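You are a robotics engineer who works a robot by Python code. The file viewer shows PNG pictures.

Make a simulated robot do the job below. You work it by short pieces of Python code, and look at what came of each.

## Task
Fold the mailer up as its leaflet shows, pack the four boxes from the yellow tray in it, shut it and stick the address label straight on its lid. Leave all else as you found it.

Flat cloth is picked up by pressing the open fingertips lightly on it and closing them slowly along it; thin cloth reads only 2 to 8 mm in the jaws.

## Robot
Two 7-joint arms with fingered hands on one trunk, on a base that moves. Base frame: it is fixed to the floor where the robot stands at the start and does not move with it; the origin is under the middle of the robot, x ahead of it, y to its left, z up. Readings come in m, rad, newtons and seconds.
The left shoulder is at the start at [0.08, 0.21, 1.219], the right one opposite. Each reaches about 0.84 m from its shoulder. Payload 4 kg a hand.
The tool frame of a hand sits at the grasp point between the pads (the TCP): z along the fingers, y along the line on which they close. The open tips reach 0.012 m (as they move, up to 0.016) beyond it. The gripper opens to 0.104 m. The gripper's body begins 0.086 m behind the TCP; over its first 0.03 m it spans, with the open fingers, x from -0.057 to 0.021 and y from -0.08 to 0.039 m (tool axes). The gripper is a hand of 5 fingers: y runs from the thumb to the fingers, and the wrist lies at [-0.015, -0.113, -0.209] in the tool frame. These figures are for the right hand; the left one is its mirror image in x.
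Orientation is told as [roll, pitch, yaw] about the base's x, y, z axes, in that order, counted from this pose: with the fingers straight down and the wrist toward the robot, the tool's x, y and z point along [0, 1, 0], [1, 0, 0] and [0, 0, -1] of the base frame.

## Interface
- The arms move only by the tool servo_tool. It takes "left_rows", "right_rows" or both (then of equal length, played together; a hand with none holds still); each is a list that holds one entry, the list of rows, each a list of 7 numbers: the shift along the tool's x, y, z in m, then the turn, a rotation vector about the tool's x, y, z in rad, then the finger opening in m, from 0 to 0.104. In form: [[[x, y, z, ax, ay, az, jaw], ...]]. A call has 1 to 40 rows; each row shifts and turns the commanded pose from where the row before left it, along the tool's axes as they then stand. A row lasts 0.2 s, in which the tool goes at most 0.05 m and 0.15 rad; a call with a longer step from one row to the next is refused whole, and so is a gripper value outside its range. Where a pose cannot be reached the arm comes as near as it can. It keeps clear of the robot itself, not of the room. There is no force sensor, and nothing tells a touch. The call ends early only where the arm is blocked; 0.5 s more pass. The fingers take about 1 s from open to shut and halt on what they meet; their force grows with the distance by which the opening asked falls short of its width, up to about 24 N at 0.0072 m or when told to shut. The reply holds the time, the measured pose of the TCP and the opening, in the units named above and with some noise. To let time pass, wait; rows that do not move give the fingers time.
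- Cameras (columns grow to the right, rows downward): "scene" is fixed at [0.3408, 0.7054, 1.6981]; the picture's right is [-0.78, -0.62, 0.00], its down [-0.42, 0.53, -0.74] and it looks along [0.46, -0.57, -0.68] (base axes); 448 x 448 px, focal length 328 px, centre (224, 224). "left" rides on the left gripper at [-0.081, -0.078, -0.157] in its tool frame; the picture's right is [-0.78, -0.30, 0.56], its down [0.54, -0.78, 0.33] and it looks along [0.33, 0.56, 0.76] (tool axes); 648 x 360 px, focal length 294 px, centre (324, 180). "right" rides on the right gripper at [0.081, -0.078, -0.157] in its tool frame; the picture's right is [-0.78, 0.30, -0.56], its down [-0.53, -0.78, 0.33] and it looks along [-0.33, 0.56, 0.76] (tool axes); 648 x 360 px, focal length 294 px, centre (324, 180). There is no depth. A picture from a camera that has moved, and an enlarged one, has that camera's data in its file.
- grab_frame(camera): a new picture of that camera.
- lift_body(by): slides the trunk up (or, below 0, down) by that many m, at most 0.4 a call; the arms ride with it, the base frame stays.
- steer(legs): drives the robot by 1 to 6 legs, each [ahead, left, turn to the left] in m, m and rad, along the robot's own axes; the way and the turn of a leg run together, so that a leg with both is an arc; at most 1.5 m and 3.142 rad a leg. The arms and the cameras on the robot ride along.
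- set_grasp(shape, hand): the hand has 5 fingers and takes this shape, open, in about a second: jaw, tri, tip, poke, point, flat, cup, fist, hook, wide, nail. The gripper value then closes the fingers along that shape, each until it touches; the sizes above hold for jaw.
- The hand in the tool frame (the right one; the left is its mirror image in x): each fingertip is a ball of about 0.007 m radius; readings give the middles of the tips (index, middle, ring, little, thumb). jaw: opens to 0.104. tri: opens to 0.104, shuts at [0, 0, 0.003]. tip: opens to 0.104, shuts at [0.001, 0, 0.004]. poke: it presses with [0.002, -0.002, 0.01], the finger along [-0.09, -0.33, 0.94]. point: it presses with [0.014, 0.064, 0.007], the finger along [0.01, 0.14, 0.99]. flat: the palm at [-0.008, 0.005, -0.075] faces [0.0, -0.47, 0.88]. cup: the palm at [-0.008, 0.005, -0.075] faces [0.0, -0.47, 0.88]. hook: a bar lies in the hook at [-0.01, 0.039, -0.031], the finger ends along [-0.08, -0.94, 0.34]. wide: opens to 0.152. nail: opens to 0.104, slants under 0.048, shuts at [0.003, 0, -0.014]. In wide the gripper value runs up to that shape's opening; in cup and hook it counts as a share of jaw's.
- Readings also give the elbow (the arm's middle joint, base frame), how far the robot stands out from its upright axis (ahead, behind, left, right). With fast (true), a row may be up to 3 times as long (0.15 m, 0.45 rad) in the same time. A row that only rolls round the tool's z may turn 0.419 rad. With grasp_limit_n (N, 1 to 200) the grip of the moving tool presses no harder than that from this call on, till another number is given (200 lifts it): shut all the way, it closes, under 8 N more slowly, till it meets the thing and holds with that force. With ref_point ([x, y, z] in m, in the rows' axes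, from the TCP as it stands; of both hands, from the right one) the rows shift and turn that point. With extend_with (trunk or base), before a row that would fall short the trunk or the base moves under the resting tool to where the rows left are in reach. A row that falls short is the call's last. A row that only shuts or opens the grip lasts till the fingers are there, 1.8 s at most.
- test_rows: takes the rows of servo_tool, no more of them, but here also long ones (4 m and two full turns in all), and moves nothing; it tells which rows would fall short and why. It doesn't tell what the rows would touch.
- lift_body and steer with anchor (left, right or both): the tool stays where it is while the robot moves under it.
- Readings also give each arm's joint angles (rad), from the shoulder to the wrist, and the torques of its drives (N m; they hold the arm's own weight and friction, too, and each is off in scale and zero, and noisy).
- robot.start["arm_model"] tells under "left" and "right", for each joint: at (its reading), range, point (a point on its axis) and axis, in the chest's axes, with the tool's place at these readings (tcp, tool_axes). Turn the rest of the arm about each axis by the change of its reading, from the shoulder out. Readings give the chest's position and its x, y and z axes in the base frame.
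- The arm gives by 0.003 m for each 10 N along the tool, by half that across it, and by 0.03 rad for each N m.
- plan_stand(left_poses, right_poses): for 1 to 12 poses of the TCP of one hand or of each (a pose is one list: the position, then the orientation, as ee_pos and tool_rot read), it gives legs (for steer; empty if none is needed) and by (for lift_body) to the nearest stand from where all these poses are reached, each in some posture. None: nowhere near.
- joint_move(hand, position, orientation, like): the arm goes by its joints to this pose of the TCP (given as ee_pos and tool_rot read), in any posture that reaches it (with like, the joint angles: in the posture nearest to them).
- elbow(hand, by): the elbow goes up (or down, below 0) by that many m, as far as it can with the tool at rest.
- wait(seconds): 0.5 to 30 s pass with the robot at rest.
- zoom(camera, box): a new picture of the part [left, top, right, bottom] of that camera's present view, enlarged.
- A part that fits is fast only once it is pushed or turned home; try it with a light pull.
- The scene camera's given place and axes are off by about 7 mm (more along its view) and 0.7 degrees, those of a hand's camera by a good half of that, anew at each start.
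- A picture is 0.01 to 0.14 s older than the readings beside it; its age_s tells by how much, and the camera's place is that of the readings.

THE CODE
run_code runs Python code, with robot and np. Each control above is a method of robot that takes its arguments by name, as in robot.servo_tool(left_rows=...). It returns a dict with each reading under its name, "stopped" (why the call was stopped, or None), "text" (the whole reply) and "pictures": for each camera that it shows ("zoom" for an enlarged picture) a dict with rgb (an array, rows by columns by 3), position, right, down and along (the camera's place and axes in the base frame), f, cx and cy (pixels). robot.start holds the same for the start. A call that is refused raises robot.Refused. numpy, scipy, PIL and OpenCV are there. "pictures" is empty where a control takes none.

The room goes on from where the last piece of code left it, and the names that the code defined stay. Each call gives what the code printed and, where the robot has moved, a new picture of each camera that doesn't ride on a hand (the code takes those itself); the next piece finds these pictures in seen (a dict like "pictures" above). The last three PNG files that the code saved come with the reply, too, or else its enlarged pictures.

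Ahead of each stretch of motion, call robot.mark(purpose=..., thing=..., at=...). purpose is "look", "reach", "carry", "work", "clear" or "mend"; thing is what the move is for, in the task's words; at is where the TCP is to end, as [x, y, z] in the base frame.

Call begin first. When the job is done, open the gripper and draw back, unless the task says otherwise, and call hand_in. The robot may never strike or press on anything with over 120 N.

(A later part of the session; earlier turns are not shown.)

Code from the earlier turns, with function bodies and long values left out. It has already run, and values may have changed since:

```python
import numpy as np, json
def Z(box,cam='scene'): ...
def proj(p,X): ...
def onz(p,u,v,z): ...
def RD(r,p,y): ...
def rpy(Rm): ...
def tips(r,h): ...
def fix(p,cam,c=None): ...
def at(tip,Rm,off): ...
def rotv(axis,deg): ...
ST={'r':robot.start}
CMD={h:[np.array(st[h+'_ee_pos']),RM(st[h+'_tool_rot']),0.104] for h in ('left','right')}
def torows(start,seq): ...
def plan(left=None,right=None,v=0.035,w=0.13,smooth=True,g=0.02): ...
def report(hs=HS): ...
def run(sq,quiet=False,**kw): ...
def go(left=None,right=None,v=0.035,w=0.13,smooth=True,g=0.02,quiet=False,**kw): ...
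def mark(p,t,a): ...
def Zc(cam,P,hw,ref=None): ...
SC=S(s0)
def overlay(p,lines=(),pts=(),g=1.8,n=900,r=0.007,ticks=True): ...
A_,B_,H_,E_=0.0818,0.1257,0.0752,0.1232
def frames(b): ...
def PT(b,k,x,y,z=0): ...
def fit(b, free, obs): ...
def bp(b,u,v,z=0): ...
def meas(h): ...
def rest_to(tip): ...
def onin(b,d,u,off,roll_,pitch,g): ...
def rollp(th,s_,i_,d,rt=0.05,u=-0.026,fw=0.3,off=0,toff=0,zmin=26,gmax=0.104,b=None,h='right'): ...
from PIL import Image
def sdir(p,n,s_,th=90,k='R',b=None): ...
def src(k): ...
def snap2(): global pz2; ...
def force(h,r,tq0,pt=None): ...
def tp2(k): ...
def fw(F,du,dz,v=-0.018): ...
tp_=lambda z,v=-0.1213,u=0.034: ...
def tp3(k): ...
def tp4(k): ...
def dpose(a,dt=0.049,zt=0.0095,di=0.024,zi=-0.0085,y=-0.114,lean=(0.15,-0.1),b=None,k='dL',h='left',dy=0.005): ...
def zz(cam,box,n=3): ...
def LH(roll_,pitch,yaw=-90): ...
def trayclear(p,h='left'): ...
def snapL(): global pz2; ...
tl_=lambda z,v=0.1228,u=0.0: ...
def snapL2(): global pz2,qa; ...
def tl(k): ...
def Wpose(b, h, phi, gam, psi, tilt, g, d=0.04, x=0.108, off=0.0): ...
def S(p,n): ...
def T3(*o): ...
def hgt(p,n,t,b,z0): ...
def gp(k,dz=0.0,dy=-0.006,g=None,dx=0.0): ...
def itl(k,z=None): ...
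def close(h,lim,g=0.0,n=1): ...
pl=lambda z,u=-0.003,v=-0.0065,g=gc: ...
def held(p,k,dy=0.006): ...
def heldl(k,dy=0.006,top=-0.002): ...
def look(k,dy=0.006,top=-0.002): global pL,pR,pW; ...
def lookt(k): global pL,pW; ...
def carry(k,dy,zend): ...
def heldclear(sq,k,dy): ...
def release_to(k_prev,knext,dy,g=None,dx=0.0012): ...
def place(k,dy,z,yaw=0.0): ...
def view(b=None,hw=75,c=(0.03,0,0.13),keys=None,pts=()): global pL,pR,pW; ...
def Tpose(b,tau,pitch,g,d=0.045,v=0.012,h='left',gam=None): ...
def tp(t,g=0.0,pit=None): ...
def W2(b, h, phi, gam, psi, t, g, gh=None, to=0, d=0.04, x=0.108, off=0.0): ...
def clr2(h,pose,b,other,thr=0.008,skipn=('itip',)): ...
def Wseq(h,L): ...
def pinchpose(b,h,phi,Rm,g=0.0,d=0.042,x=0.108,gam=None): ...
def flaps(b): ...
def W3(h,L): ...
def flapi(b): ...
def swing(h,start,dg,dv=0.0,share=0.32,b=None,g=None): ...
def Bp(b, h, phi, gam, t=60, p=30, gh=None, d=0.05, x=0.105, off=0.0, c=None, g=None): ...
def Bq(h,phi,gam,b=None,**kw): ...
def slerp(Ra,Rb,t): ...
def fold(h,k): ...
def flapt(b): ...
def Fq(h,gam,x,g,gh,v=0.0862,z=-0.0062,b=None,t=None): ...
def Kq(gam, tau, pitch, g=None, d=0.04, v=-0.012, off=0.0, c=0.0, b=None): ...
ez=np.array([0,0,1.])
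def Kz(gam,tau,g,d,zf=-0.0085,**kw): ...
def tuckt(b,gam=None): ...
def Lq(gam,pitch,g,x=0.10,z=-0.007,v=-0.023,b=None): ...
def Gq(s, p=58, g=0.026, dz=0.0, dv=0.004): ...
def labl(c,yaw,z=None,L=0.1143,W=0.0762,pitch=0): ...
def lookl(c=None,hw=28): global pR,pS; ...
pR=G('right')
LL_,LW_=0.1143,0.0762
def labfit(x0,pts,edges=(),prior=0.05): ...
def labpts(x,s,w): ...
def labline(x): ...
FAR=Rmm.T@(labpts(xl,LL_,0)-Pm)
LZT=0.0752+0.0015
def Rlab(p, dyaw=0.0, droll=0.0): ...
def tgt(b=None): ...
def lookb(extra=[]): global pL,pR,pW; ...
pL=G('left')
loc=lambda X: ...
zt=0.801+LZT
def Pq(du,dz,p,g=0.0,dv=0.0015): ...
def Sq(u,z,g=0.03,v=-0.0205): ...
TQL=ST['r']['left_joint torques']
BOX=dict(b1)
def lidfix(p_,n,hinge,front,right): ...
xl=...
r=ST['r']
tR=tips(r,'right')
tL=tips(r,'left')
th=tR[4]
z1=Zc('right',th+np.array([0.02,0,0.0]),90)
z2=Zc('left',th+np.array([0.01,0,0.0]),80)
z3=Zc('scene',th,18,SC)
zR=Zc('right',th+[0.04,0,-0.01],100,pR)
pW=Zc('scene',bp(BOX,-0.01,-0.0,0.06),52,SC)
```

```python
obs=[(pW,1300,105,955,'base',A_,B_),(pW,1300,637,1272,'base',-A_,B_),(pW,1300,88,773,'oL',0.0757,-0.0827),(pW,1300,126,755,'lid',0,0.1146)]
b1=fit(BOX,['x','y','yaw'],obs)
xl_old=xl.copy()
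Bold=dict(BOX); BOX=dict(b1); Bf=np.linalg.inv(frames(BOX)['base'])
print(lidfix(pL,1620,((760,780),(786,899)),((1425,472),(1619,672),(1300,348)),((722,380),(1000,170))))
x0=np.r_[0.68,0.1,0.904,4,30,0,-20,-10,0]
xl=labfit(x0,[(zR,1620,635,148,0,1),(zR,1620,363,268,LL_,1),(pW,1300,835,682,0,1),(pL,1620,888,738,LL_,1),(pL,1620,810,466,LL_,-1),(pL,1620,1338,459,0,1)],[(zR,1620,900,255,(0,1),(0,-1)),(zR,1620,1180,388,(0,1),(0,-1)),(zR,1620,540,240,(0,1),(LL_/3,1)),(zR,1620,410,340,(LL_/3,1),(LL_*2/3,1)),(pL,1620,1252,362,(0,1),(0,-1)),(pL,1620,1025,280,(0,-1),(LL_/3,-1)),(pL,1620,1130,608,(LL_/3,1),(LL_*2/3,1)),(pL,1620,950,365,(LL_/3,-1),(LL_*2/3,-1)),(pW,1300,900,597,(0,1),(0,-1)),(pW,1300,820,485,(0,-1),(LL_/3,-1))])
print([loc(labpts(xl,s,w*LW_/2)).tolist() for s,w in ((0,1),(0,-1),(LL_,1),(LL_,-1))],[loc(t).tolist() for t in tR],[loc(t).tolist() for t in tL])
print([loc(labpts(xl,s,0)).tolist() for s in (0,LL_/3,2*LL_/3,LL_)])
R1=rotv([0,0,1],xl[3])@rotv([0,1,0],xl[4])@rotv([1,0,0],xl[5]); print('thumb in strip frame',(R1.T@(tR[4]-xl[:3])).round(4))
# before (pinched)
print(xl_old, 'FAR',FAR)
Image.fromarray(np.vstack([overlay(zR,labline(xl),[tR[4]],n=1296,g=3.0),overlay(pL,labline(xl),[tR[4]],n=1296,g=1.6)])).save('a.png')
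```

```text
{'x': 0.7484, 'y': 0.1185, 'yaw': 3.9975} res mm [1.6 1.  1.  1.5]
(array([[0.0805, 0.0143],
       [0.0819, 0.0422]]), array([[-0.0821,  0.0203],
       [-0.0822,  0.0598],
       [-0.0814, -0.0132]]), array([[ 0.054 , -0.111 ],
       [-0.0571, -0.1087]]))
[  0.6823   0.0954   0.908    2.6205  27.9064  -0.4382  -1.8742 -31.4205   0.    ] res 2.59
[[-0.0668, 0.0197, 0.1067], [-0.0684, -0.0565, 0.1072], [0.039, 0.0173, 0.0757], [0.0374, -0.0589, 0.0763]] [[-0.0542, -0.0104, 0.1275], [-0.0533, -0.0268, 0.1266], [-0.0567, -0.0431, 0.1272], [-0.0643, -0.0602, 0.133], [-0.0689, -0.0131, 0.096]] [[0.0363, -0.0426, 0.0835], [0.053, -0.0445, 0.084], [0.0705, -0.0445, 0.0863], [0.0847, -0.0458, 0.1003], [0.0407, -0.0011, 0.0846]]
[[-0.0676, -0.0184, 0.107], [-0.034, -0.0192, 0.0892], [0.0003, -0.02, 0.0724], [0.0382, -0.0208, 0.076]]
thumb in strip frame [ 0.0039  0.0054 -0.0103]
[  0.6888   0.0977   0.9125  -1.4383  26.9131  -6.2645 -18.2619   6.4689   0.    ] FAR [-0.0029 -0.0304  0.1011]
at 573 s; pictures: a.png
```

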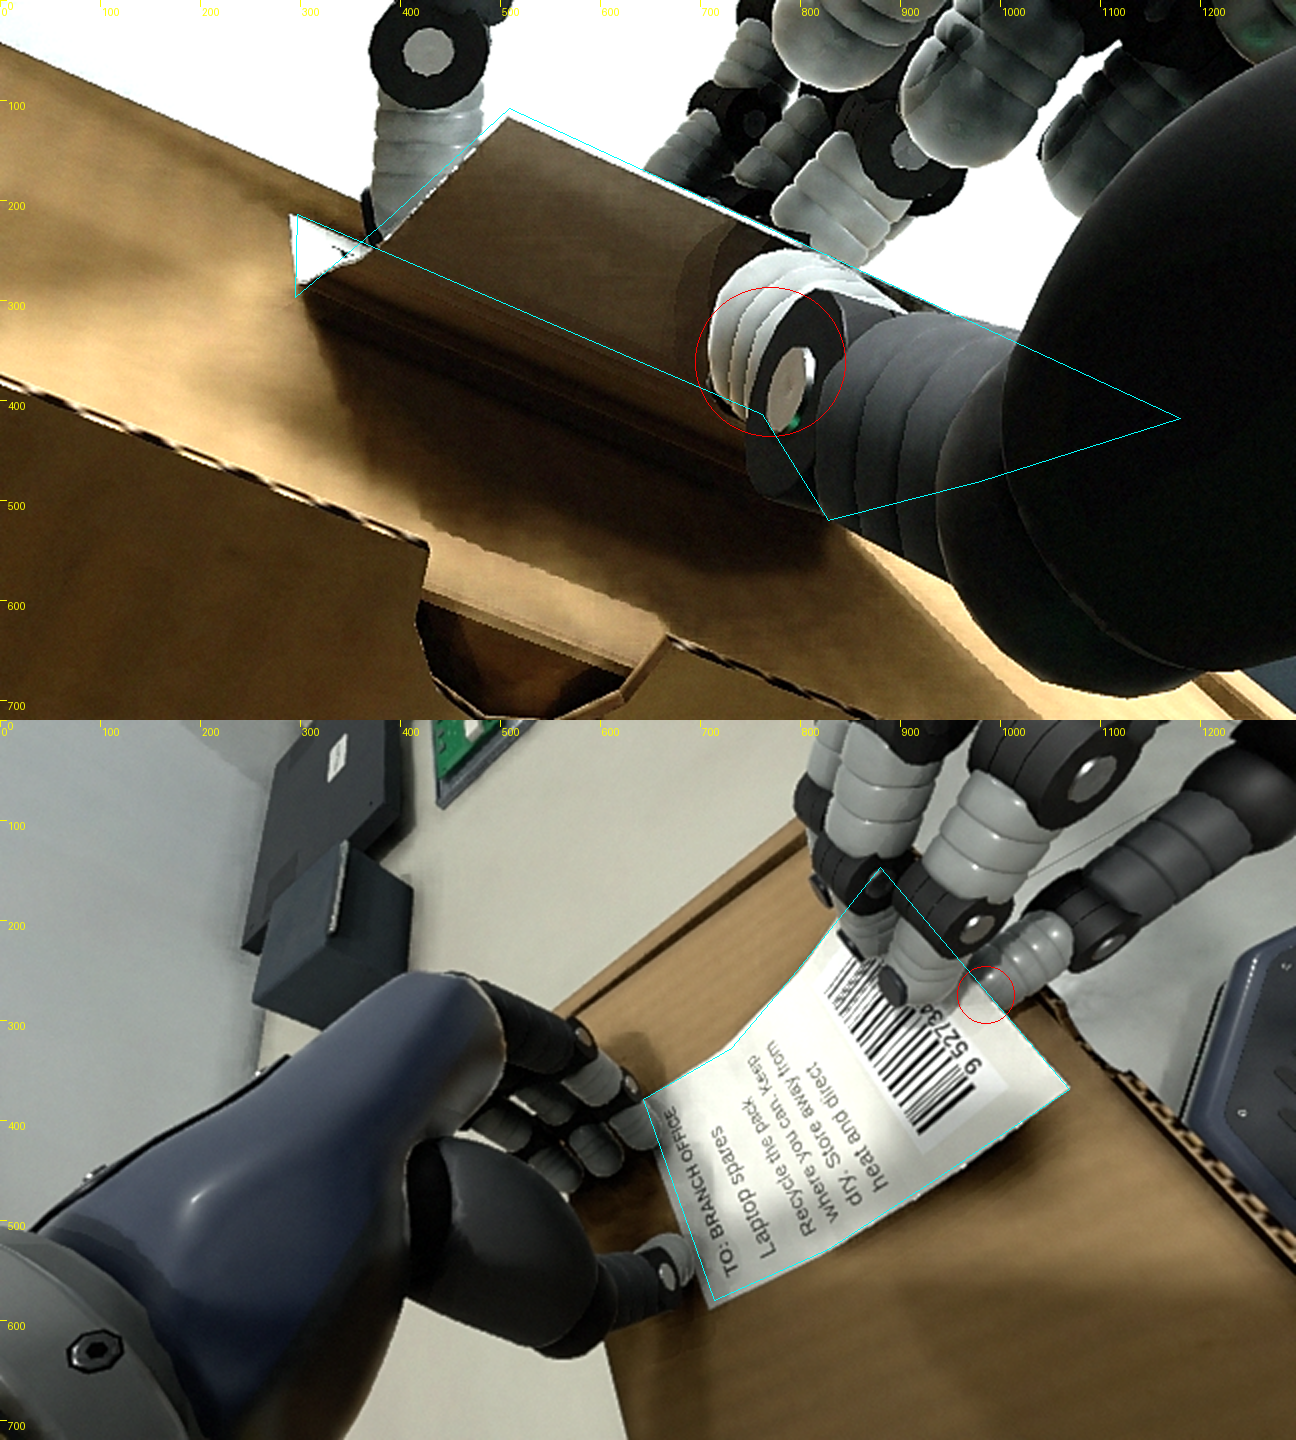

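```python
Pm,Rmm_,_=meas('right')
def rawof(c,hw,u,v,n=1620):
    hh=hw*360/648; u0,v0=proj(pR,c); u0=min(max(u0,hw),648-hw); v0=min(max(v0,hh),360-hh)
    return np.array([int(u0-hw),int(v0-hh)])+np.array([u,v])*2*hw/n
a_=rawof(Pm+[0.05,0,-0.02],100,648,186); b_=rawof(th+[0.04,0,-0.01],100,635,148)
print('pinched',a_,'now',b_)
NLc=labpts(xl,0,LW_/2)
for nm,d in (('-y 11mm',-0.011*Rmm_[:,1]),('+z 5mm',0.005*Rmm_[:,2]),('+x5',0.005*Rmm_[:,0])): print(nm,proj(pR,NLc+d)-proj(pR,NLc))
print('edge pinched(336)',rawof(Pm+[0.05,0,-0.02],100,940,303),rawof(Pm+[0.05,0,-0.02],100,1240,442),'now',rawof(th+[0.04,0,-0.01],100,900,255),rawof(th+[0.04,0,-0.01],100,1180,388))
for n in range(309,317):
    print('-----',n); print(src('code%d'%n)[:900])
```

```text
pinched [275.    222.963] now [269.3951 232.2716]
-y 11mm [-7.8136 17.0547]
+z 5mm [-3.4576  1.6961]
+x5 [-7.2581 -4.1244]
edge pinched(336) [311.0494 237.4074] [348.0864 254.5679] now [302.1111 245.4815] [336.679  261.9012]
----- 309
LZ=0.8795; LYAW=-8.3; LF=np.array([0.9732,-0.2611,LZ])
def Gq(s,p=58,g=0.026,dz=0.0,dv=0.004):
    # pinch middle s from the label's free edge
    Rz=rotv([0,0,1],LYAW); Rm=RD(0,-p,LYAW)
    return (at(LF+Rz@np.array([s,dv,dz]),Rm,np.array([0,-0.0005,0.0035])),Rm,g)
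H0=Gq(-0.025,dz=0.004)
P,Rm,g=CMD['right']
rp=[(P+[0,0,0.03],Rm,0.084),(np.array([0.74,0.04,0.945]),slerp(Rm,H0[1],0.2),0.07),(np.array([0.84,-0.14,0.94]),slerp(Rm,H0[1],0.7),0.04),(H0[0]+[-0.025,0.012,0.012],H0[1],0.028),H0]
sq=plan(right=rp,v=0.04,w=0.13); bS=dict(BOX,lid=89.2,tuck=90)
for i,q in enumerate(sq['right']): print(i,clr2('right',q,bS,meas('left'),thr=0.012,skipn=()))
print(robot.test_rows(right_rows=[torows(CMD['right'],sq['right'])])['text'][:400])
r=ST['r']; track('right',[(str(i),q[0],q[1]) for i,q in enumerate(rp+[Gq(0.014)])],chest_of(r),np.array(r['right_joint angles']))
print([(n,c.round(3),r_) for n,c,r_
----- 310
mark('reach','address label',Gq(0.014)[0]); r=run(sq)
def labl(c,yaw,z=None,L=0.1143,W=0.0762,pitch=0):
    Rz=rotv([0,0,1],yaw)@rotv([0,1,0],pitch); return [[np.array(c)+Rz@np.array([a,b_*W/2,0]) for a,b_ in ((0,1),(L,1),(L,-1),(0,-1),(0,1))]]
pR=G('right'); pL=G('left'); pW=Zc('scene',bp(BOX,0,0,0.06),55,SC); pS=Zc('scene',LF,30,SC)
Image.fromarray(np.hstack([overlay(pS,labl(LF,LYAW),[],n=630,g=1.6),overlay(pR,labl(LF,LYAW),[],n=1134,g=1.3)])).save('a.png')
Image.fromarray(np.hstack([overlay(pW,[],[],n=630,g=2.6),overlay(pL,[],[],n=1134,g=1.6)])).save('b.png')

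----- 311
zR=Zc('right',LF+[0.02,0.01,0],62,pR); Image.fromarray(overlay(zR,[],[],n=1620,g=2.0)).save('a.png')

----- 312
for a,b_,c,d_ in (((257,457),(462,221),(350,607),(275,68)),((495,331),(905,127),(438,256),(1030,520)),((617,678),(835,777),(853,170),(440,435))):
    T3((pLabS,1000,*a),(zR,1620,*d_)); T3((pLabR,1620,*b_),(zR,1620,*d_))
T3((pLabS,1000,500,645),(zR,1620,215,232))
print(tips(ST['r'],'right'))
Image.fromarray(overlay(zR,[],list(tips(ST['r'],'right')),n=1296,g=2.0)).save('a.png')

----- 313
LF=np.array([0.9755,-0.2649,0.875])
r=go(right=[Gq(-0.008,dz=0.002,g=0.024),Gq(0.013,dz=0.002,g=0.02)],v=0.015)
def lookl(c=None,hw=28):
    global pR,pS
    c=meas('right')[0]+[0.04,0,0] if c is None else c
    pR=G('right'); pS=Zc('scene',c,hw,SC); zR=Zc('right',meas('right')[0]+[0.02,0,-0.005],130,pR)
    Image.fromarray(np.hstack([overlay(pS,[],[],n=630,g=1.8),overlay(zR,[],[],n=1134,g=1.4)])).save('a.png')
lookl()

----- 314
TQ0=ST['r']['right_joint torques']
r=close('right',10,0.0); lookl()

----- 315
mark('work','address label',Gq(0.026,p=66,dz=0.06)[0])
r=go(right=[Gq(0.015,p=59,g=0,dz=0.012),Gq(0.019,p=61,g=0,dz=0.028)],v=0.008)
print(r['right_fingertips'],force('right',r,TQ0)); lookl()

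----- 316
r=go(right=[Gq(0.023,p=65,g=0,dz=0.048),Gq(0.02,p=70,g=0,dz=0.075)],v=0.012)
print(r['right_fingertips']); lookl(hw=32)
at 573 s; pictures: none, as the robot has not moved
```

```python
eu=rotv([0,0,1],BOX['yaw'])@np.array([1.,0,0]); ev=np.cross(ez,eu)
P,Rm,g=CMD['left']
mark('mend','address label',P+0.024*ez)
r=run({'left':[[P+dz*ez,Rm,g] for dz in (0.005,0.012,0.02,0.024)]}); report(['right'])
print(force('left',r,TQL)); lookb()
zR=Zc('right',th+[0.04,0,-0.01],100,pR)
Image.fromarray(overlay(pL,[],[],n=1620,g=1.6)).save('b.png'); Image.fromarray(overlay(zR,[],[],n=1620,g=3.0)).save('c.png')
```

```text
left P [0.7936 0.1006 0.9086] err mm [-1.8 -1.3  0.1] rot err deg [ 0.2  0.2 -0.2] gap 0.0281 q [-0.16  0.8  -0.16  1.14  0.71 -1.64 -1.05] tq [ 1.1 13.4  0.6  5.7  0.6  0.3 -0.1]
right P [0.6843 0.0992 0.9176] err mm [ 0.6  0.1 -0.6] rot err deg [ 0.  -0.2 -0. ] gap 0.0177 q [ 1.16  0.48 -2.53  1.69  1.52  1.32 -1.13] tq [ 0.3  1.9  1.1  4.2 -0.8  0.7  0. ]
(array([-0.2, -0.5, -0. ]), array([0.0334]))
at 576 s; pictures: scene, a.png, b.png, c.png
```

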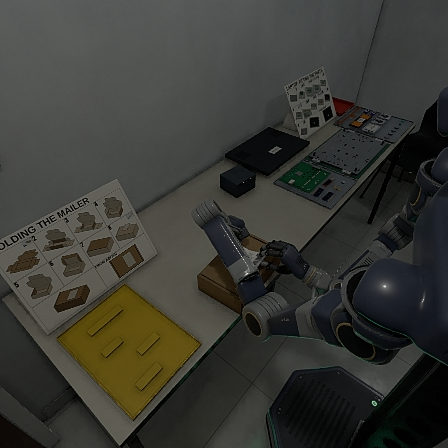

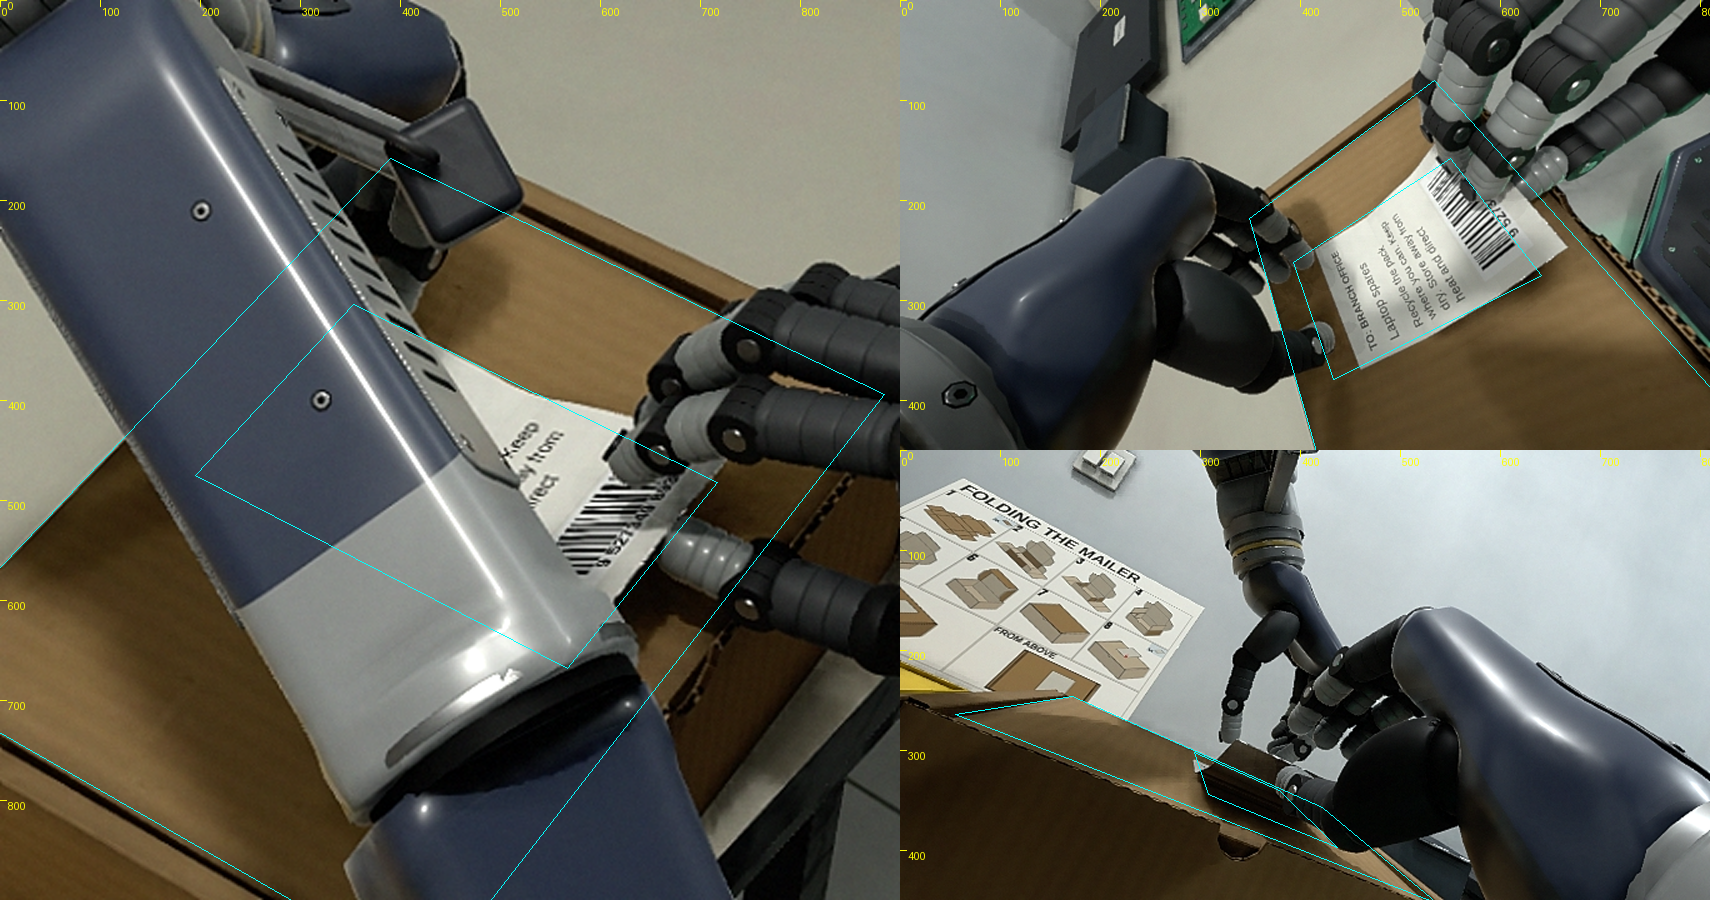

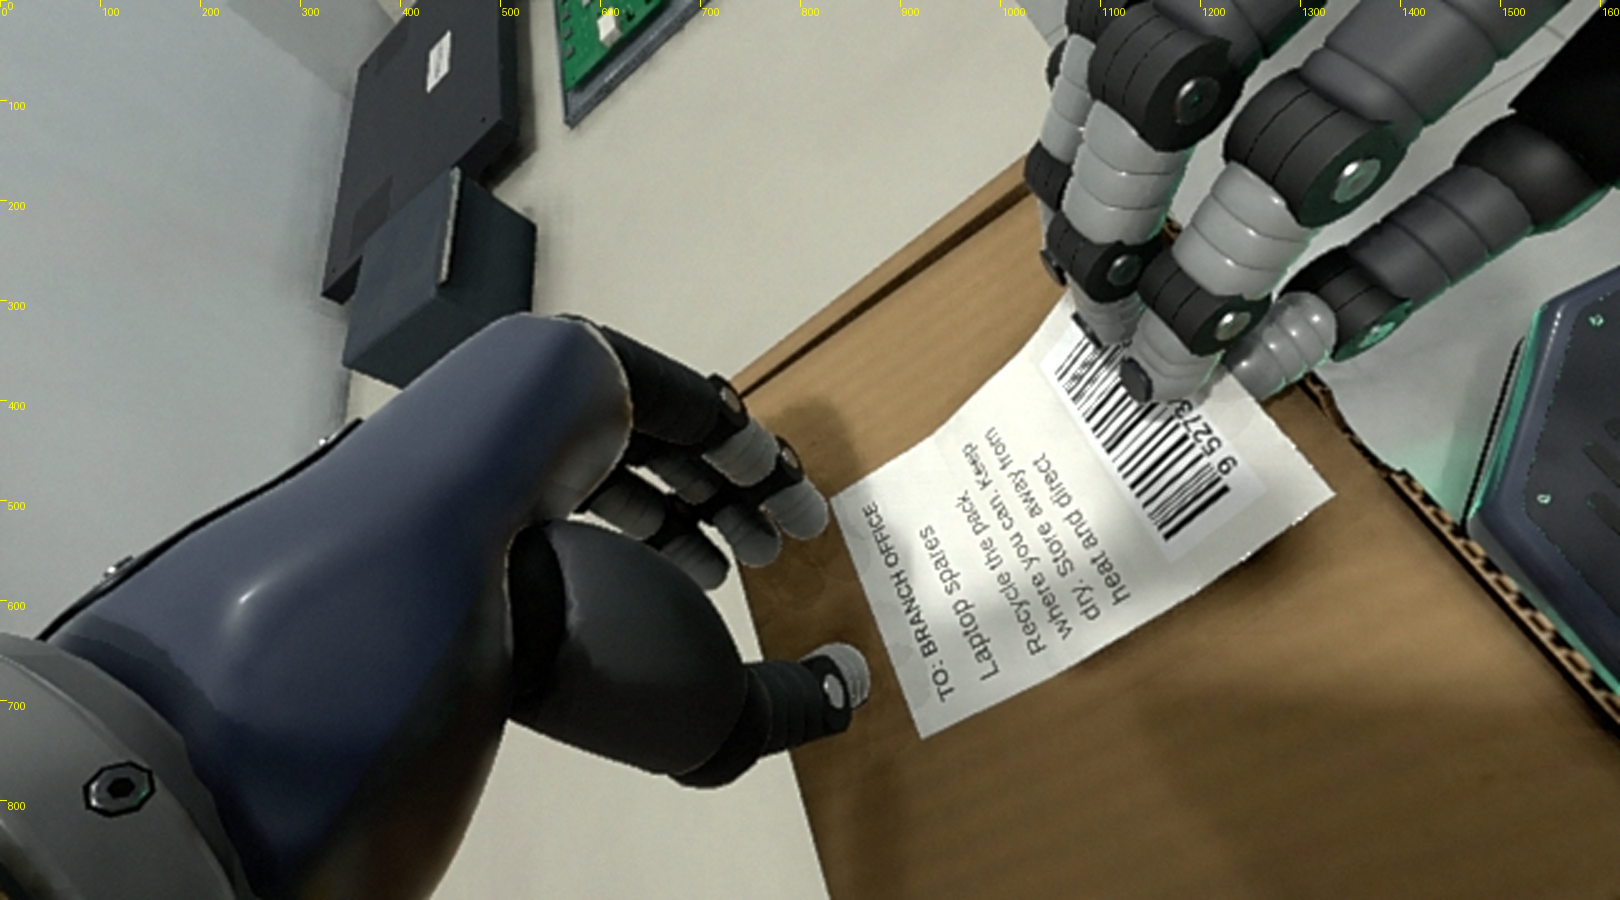

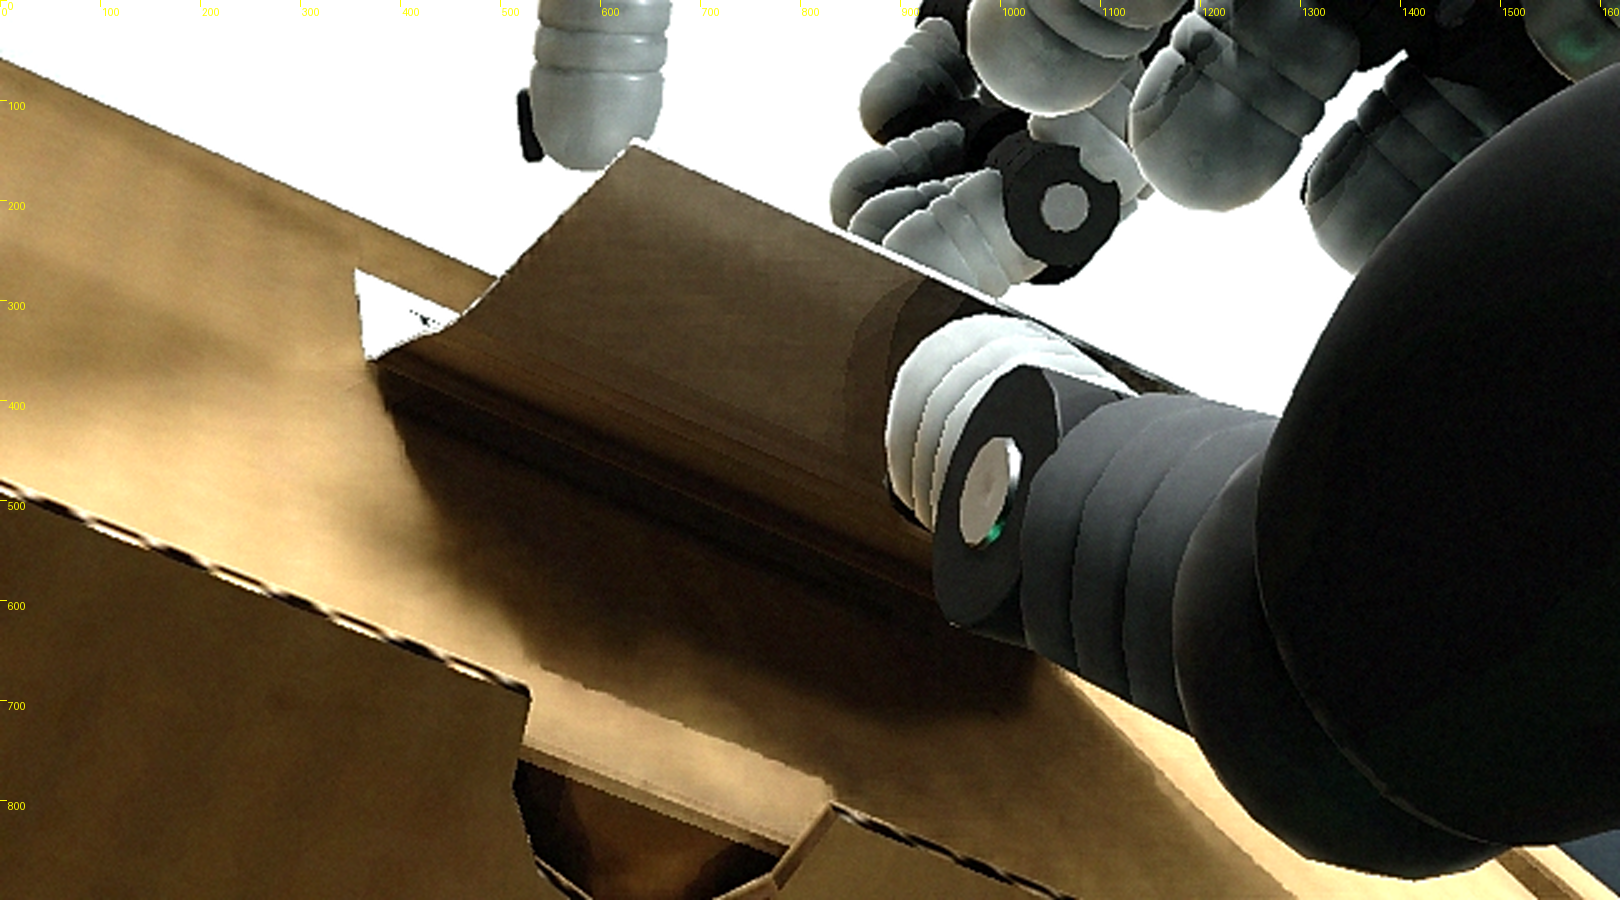

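```python
P,Rm,g=CMD['right']
E=(P+0.0165*eu-0.0075*ez,Rm,g)
print(clr2('right',E,BOX,meas('left'),thr=0.008,skipn=()))
mark('mend','address label',E[0])
r=go(right=[(P+0.009*eu-0.001*ez,Rm,g),E],v=0.004); lookb()
tR=tips(r,'right'); print([loc(t).tolist() for t in tR], r['right_fingertips'])
zR=Zc('right',tR[4]+[0.04,0,-0.01],100,pR)
Image.fromarray(overlay(pL,[],[],n=1620,g=1.6)).save('b.png'); Image.fromarray(overlay(zR,[],[],n=1620,g=3.0)).save('c.png')
```

```text
F:tip_ 5, lid:tip_ 6, tuck:tip_ 6 
right P [0.7007 0.1013 0.909 ] err mm [ 0.6  1.  -1.7] rot err deg [ 0.1 -0.2  0.2] gap 0.0177 q [ 1.14  0.46 -2.46  1.64  1.51  1.27 -1.1 ] tq [ 0.1  1.6  1.1  4.2 -0.7  0.6  0. ]
[[-0.039, -0.0085, 0.1206], [-0.0381, -0.025, 0.1197], [-0.0415, -0.0412, 0.1203], [-0.049, -0.0584, 0.126], [-0.0527, -0.013, 0.0922]] [[0.0056, 0.0152, 0.0044], [-0.0109, 0.0155, 0.0041], [-0.0268, 0.0154, -0.0006], [-0.043, 0.0184, -0.0113], [-0.0002, -0.0161, 0.0028]]
at 580 s; pictures: scene, a.png, b.png, c.png
```

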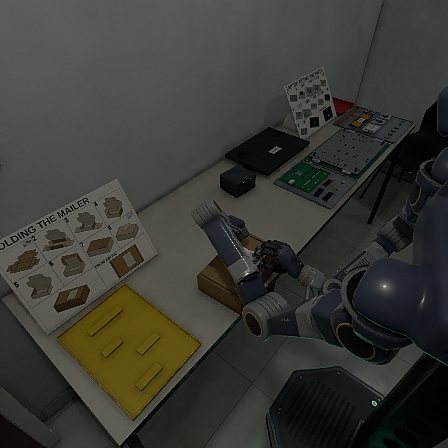

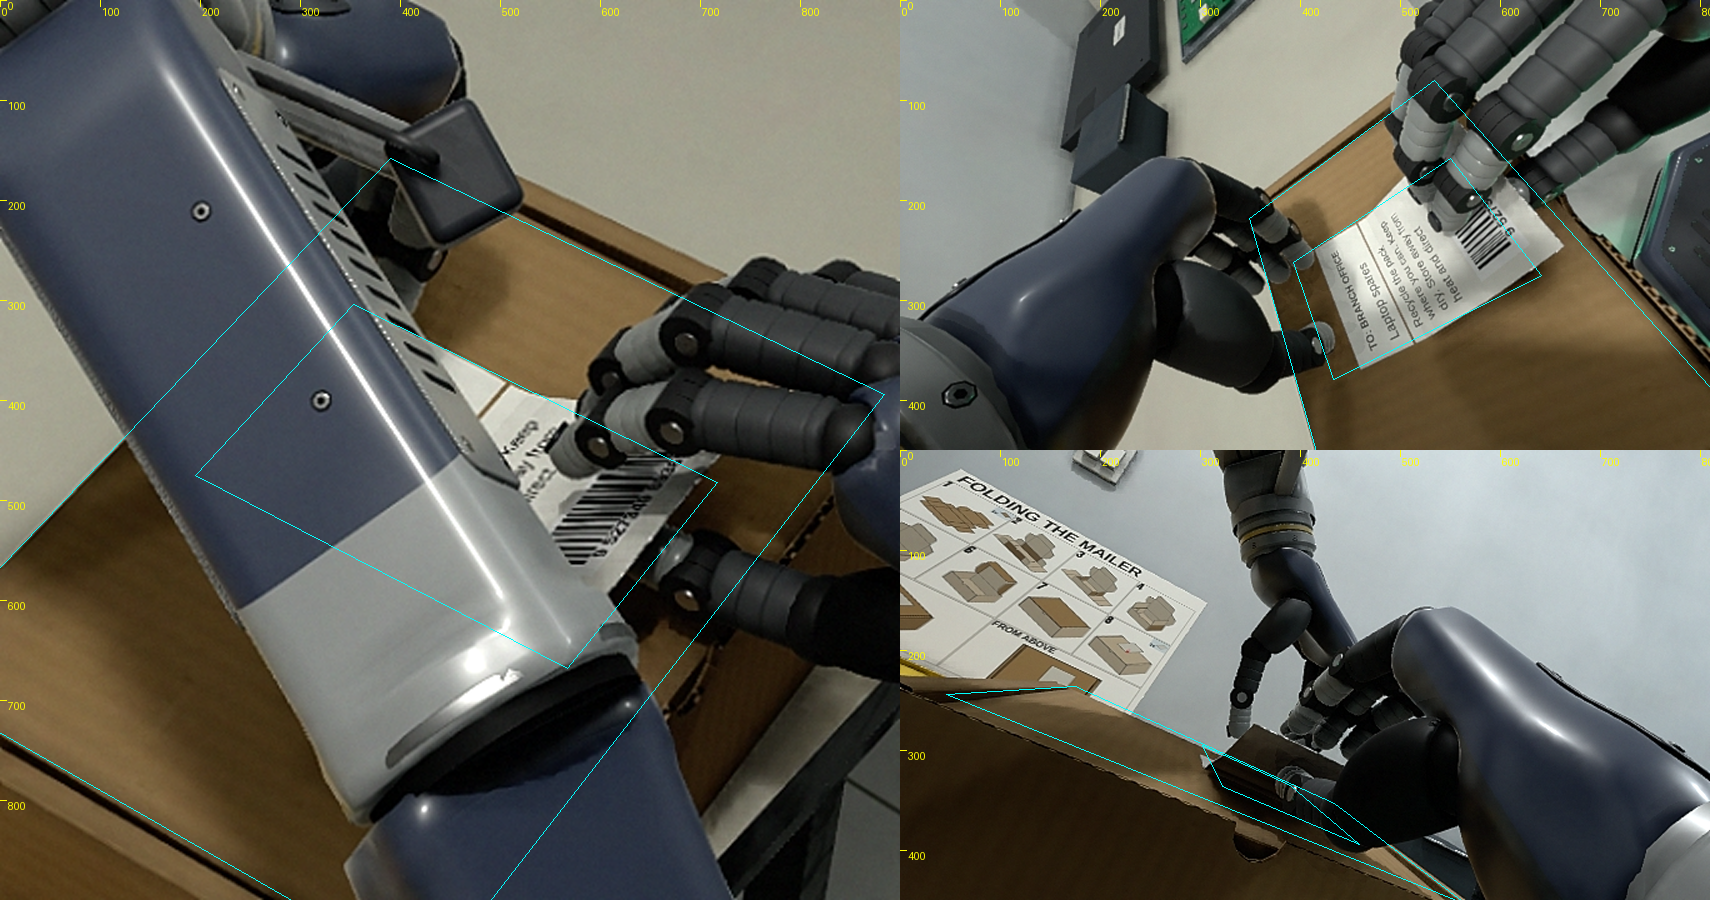

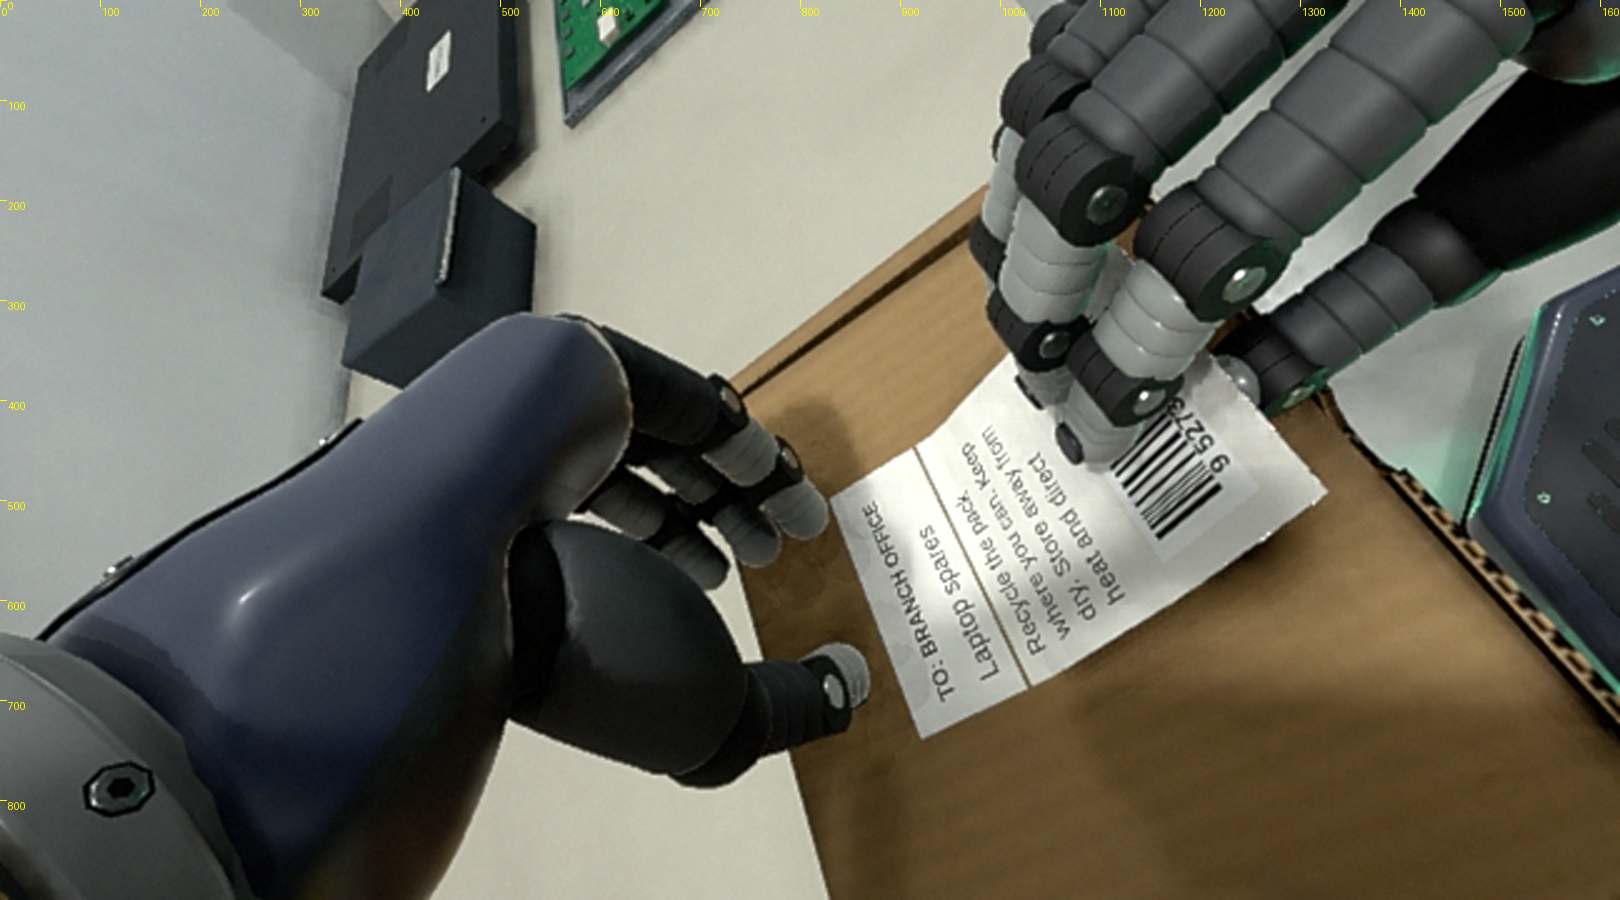

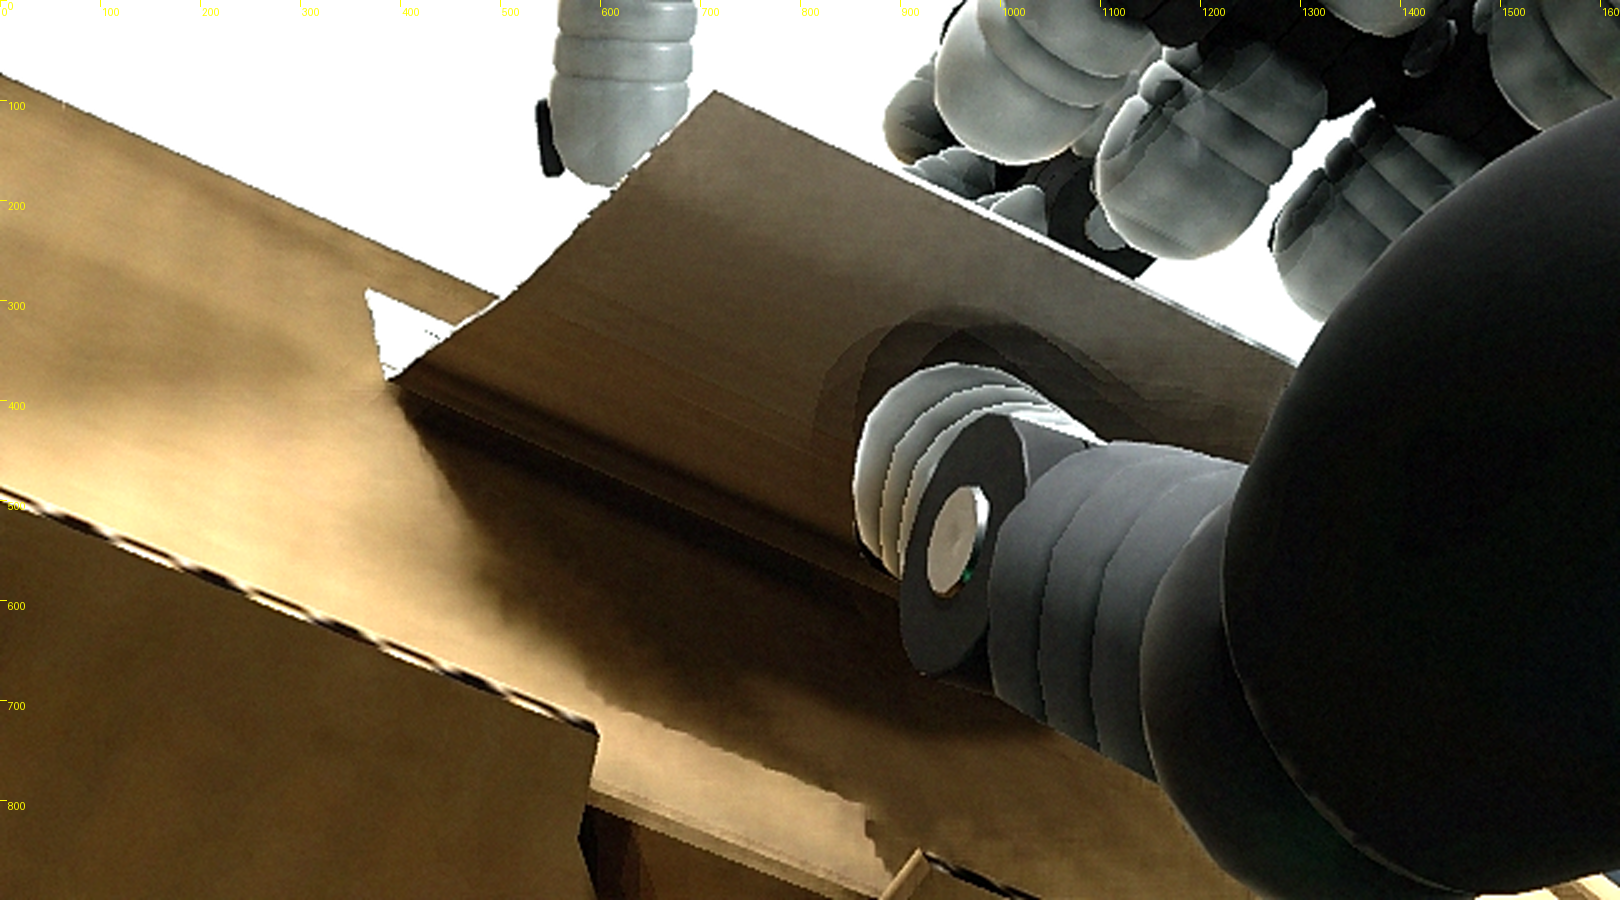

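```python
print([loc(onz(pL,u*S(pL,1620),v*S(pL,1620),zt+0.0005)).tolist() for u,v in ((920,738),(831,497),(1030,688),(915,447))])
zA=fix(Z([95,232,160,292],'scene'),'scene'); zB=fix(Z([40,100,256,222],'right'),'right')
Image.fromarray(overlay(zA,[],[],n=1100,g=1.8)).save('a.png'); Image.fromarray(overlay(zB,[],[],n=1500,g=1.0)).save('b.png')
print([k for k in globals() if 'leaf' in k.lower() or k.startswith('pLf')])
import os; print([f for f in os.listdir('.') if f.endswith('png')])
```

```text
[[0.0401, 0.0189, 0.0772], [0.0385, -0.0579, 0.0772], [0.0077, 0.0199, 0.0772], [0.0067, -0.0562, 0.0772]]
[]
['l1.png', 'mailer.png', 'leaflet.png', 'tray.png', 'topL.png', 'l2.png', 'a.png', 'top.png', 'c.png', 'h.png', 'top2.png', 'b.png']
at 584 s; pictures: a.png, b.png
```

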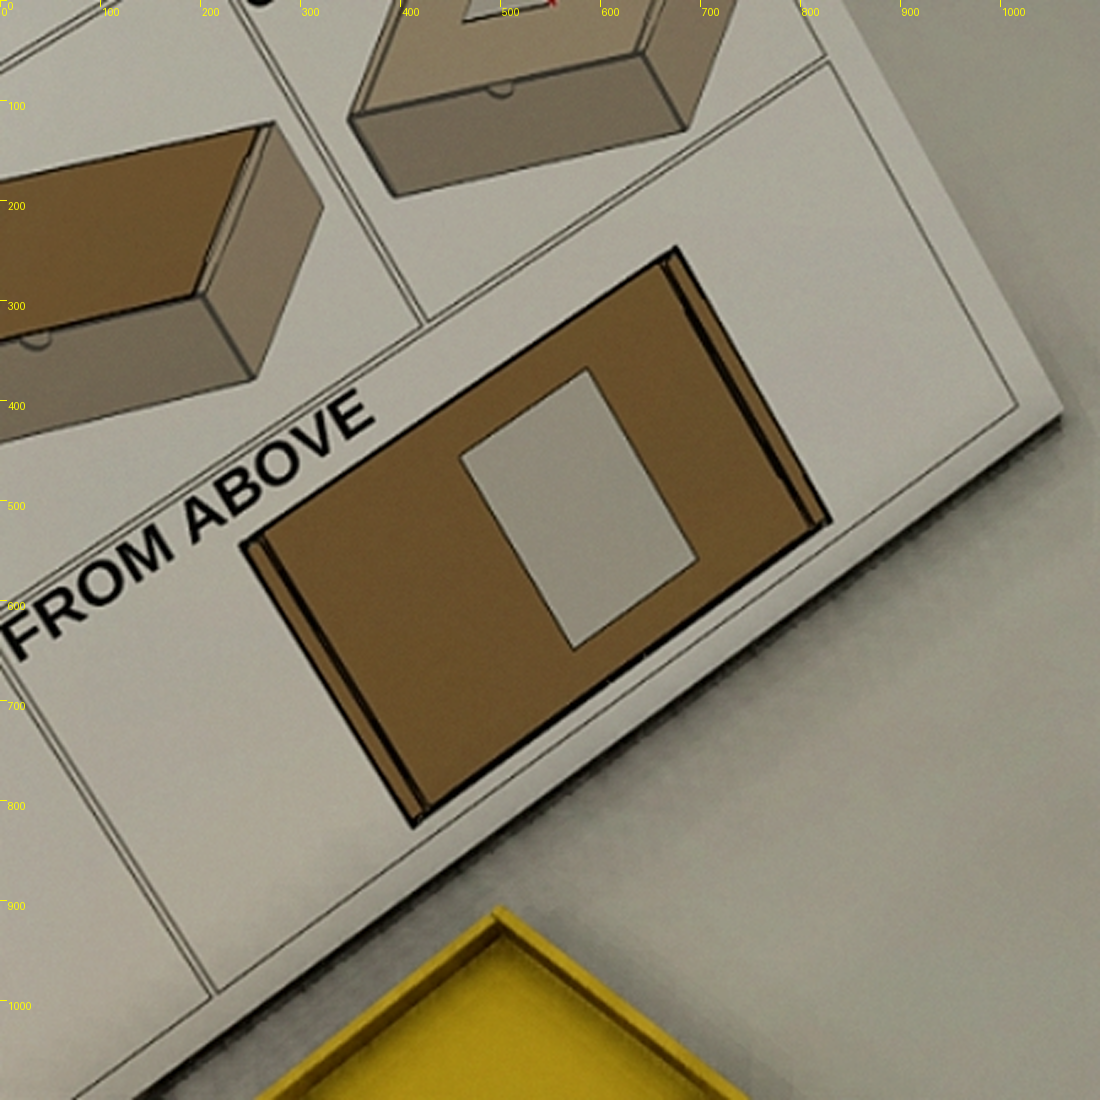

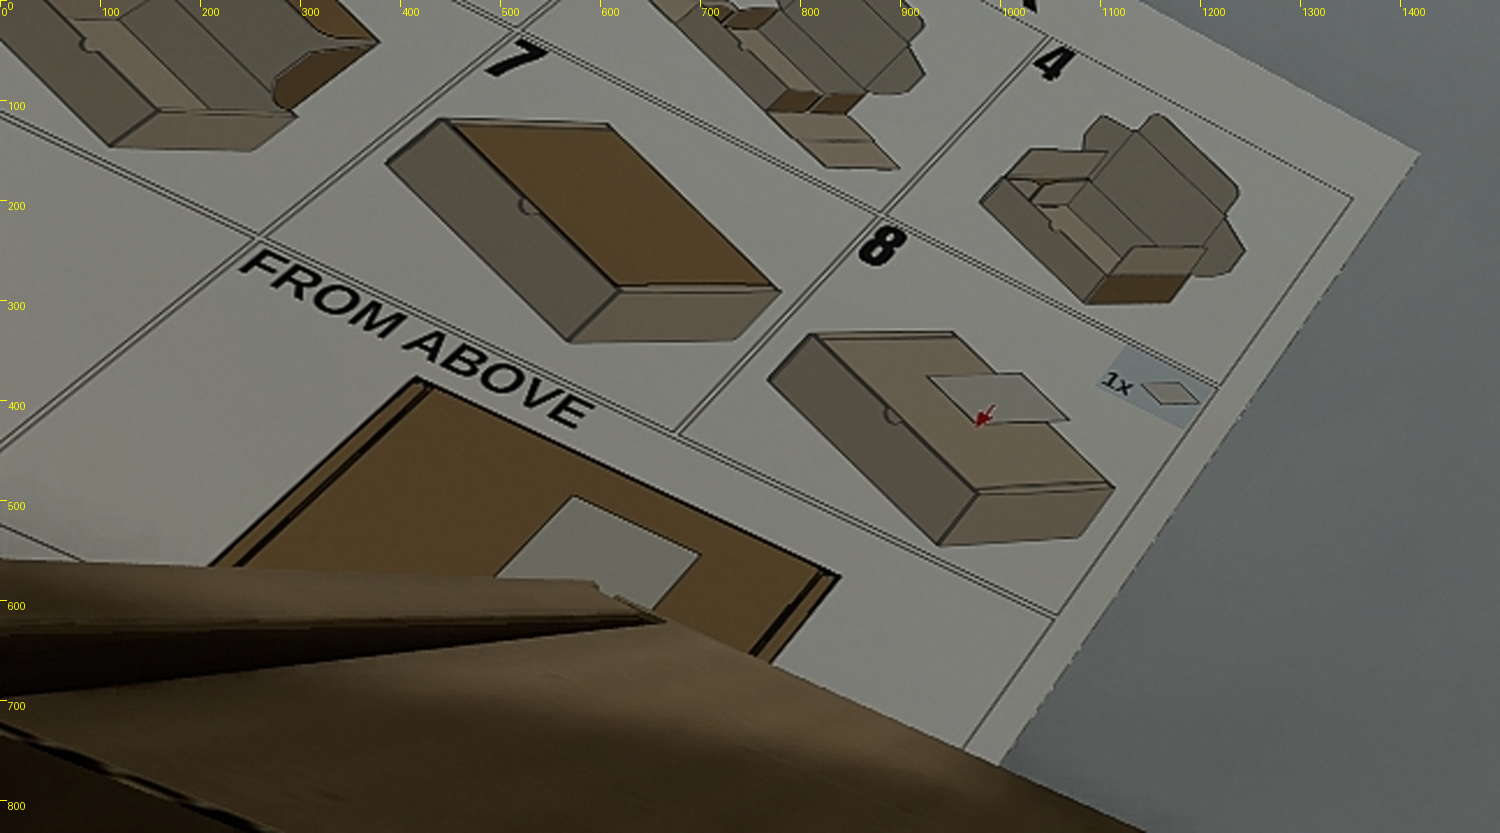

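```python
NLp=T3((pL,1620,1327,491),(zR,1620,715,92)); print(loc(NLp))
print('lid front',loc(PT(BOX,'lid',0.159,0)),'hinge',loc(PT(BOX,'lid',0,0)))
HG=bp(BOX,0.0393-LL_/3,-0.0195,LZT)
d=loc(tR[4])-loc(HG); print('thumb from hinge',d,np.hypot(d[0],d[2]),np.degrees(np.arctan2(d[2],-d[0])))
d=loc(NLp)-loc(HG); print('edge from hinge',d,np.hypot(d[0],d[2]),np.degrees(np.arctan2(d[2],-d[0])))
P,Rm,g=CMD['right']; print(np.degrees(rpy(Rm)),Rm, eu)
RLp=RD(0,0,BOX['yaw']-90)
LS=Sq(0.026,0.082,0.1)
for ang,dist,dp in ((30,0.067,0),(45,0.067,8),(52,0.072,12)):
    C=HG+dist*(-np.cos(np.radians(ang))*eu+np.sin(np.radians(ang))*ez)+0.006*ev; R2=rotv(ev,dp)@Rm
    q=(at(C,R2,np.array([0,-0.0005,0.0035])),R2,0.0); print(loc(q[0]),clr2('right',q,BOX,LS,thr=0.02,skipn=()), robot.test_rows(right_rows=[torows(CMD['right'],plan(right=[q])['right'])])['text'][:80])
```

```text
[0.6809 0.133  0.9083] [0.0007, 0.0007]
[-0.0664  0.0192  0.1073]
lid front [-0.0776  0.      0.0738] hinge [ 0.0814 -0.      0.0752]
thumb from hinge [-0.0539  0.0065  0.0155] 0.056084400683255944 16.04362515971364
edge from hinge [-0.0676  0.0387  0.0306] 0.07420323443085214 24.354490107064592
[ 10.7423 -65.9011  -2.4364] [[-0.1282  0.4079  0.904 ]
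 [ 0.9888 -0.0174  0.1481]
 [ 0.0761  0.9128 -0.4012]] [0.9976 0.0697 0.    ]
[-0.0598 -0.0138  0.1121] F:tip_ 12, lid:tip_ 15, lid:ttip 20, tuck:tip_ 15  every row is in reach
right fingertips at the last pose, as now bent (base frame
[-0.0489 -0.0138  0.1263]   every row is in reach
right fingertips at the last pose, as now bent (base frame
[-0.0457 -0.0138  0.1359]   every row is in reach
right fingertips at the last pose, as now bent (base frame
at 588 s; pictures: scene
```

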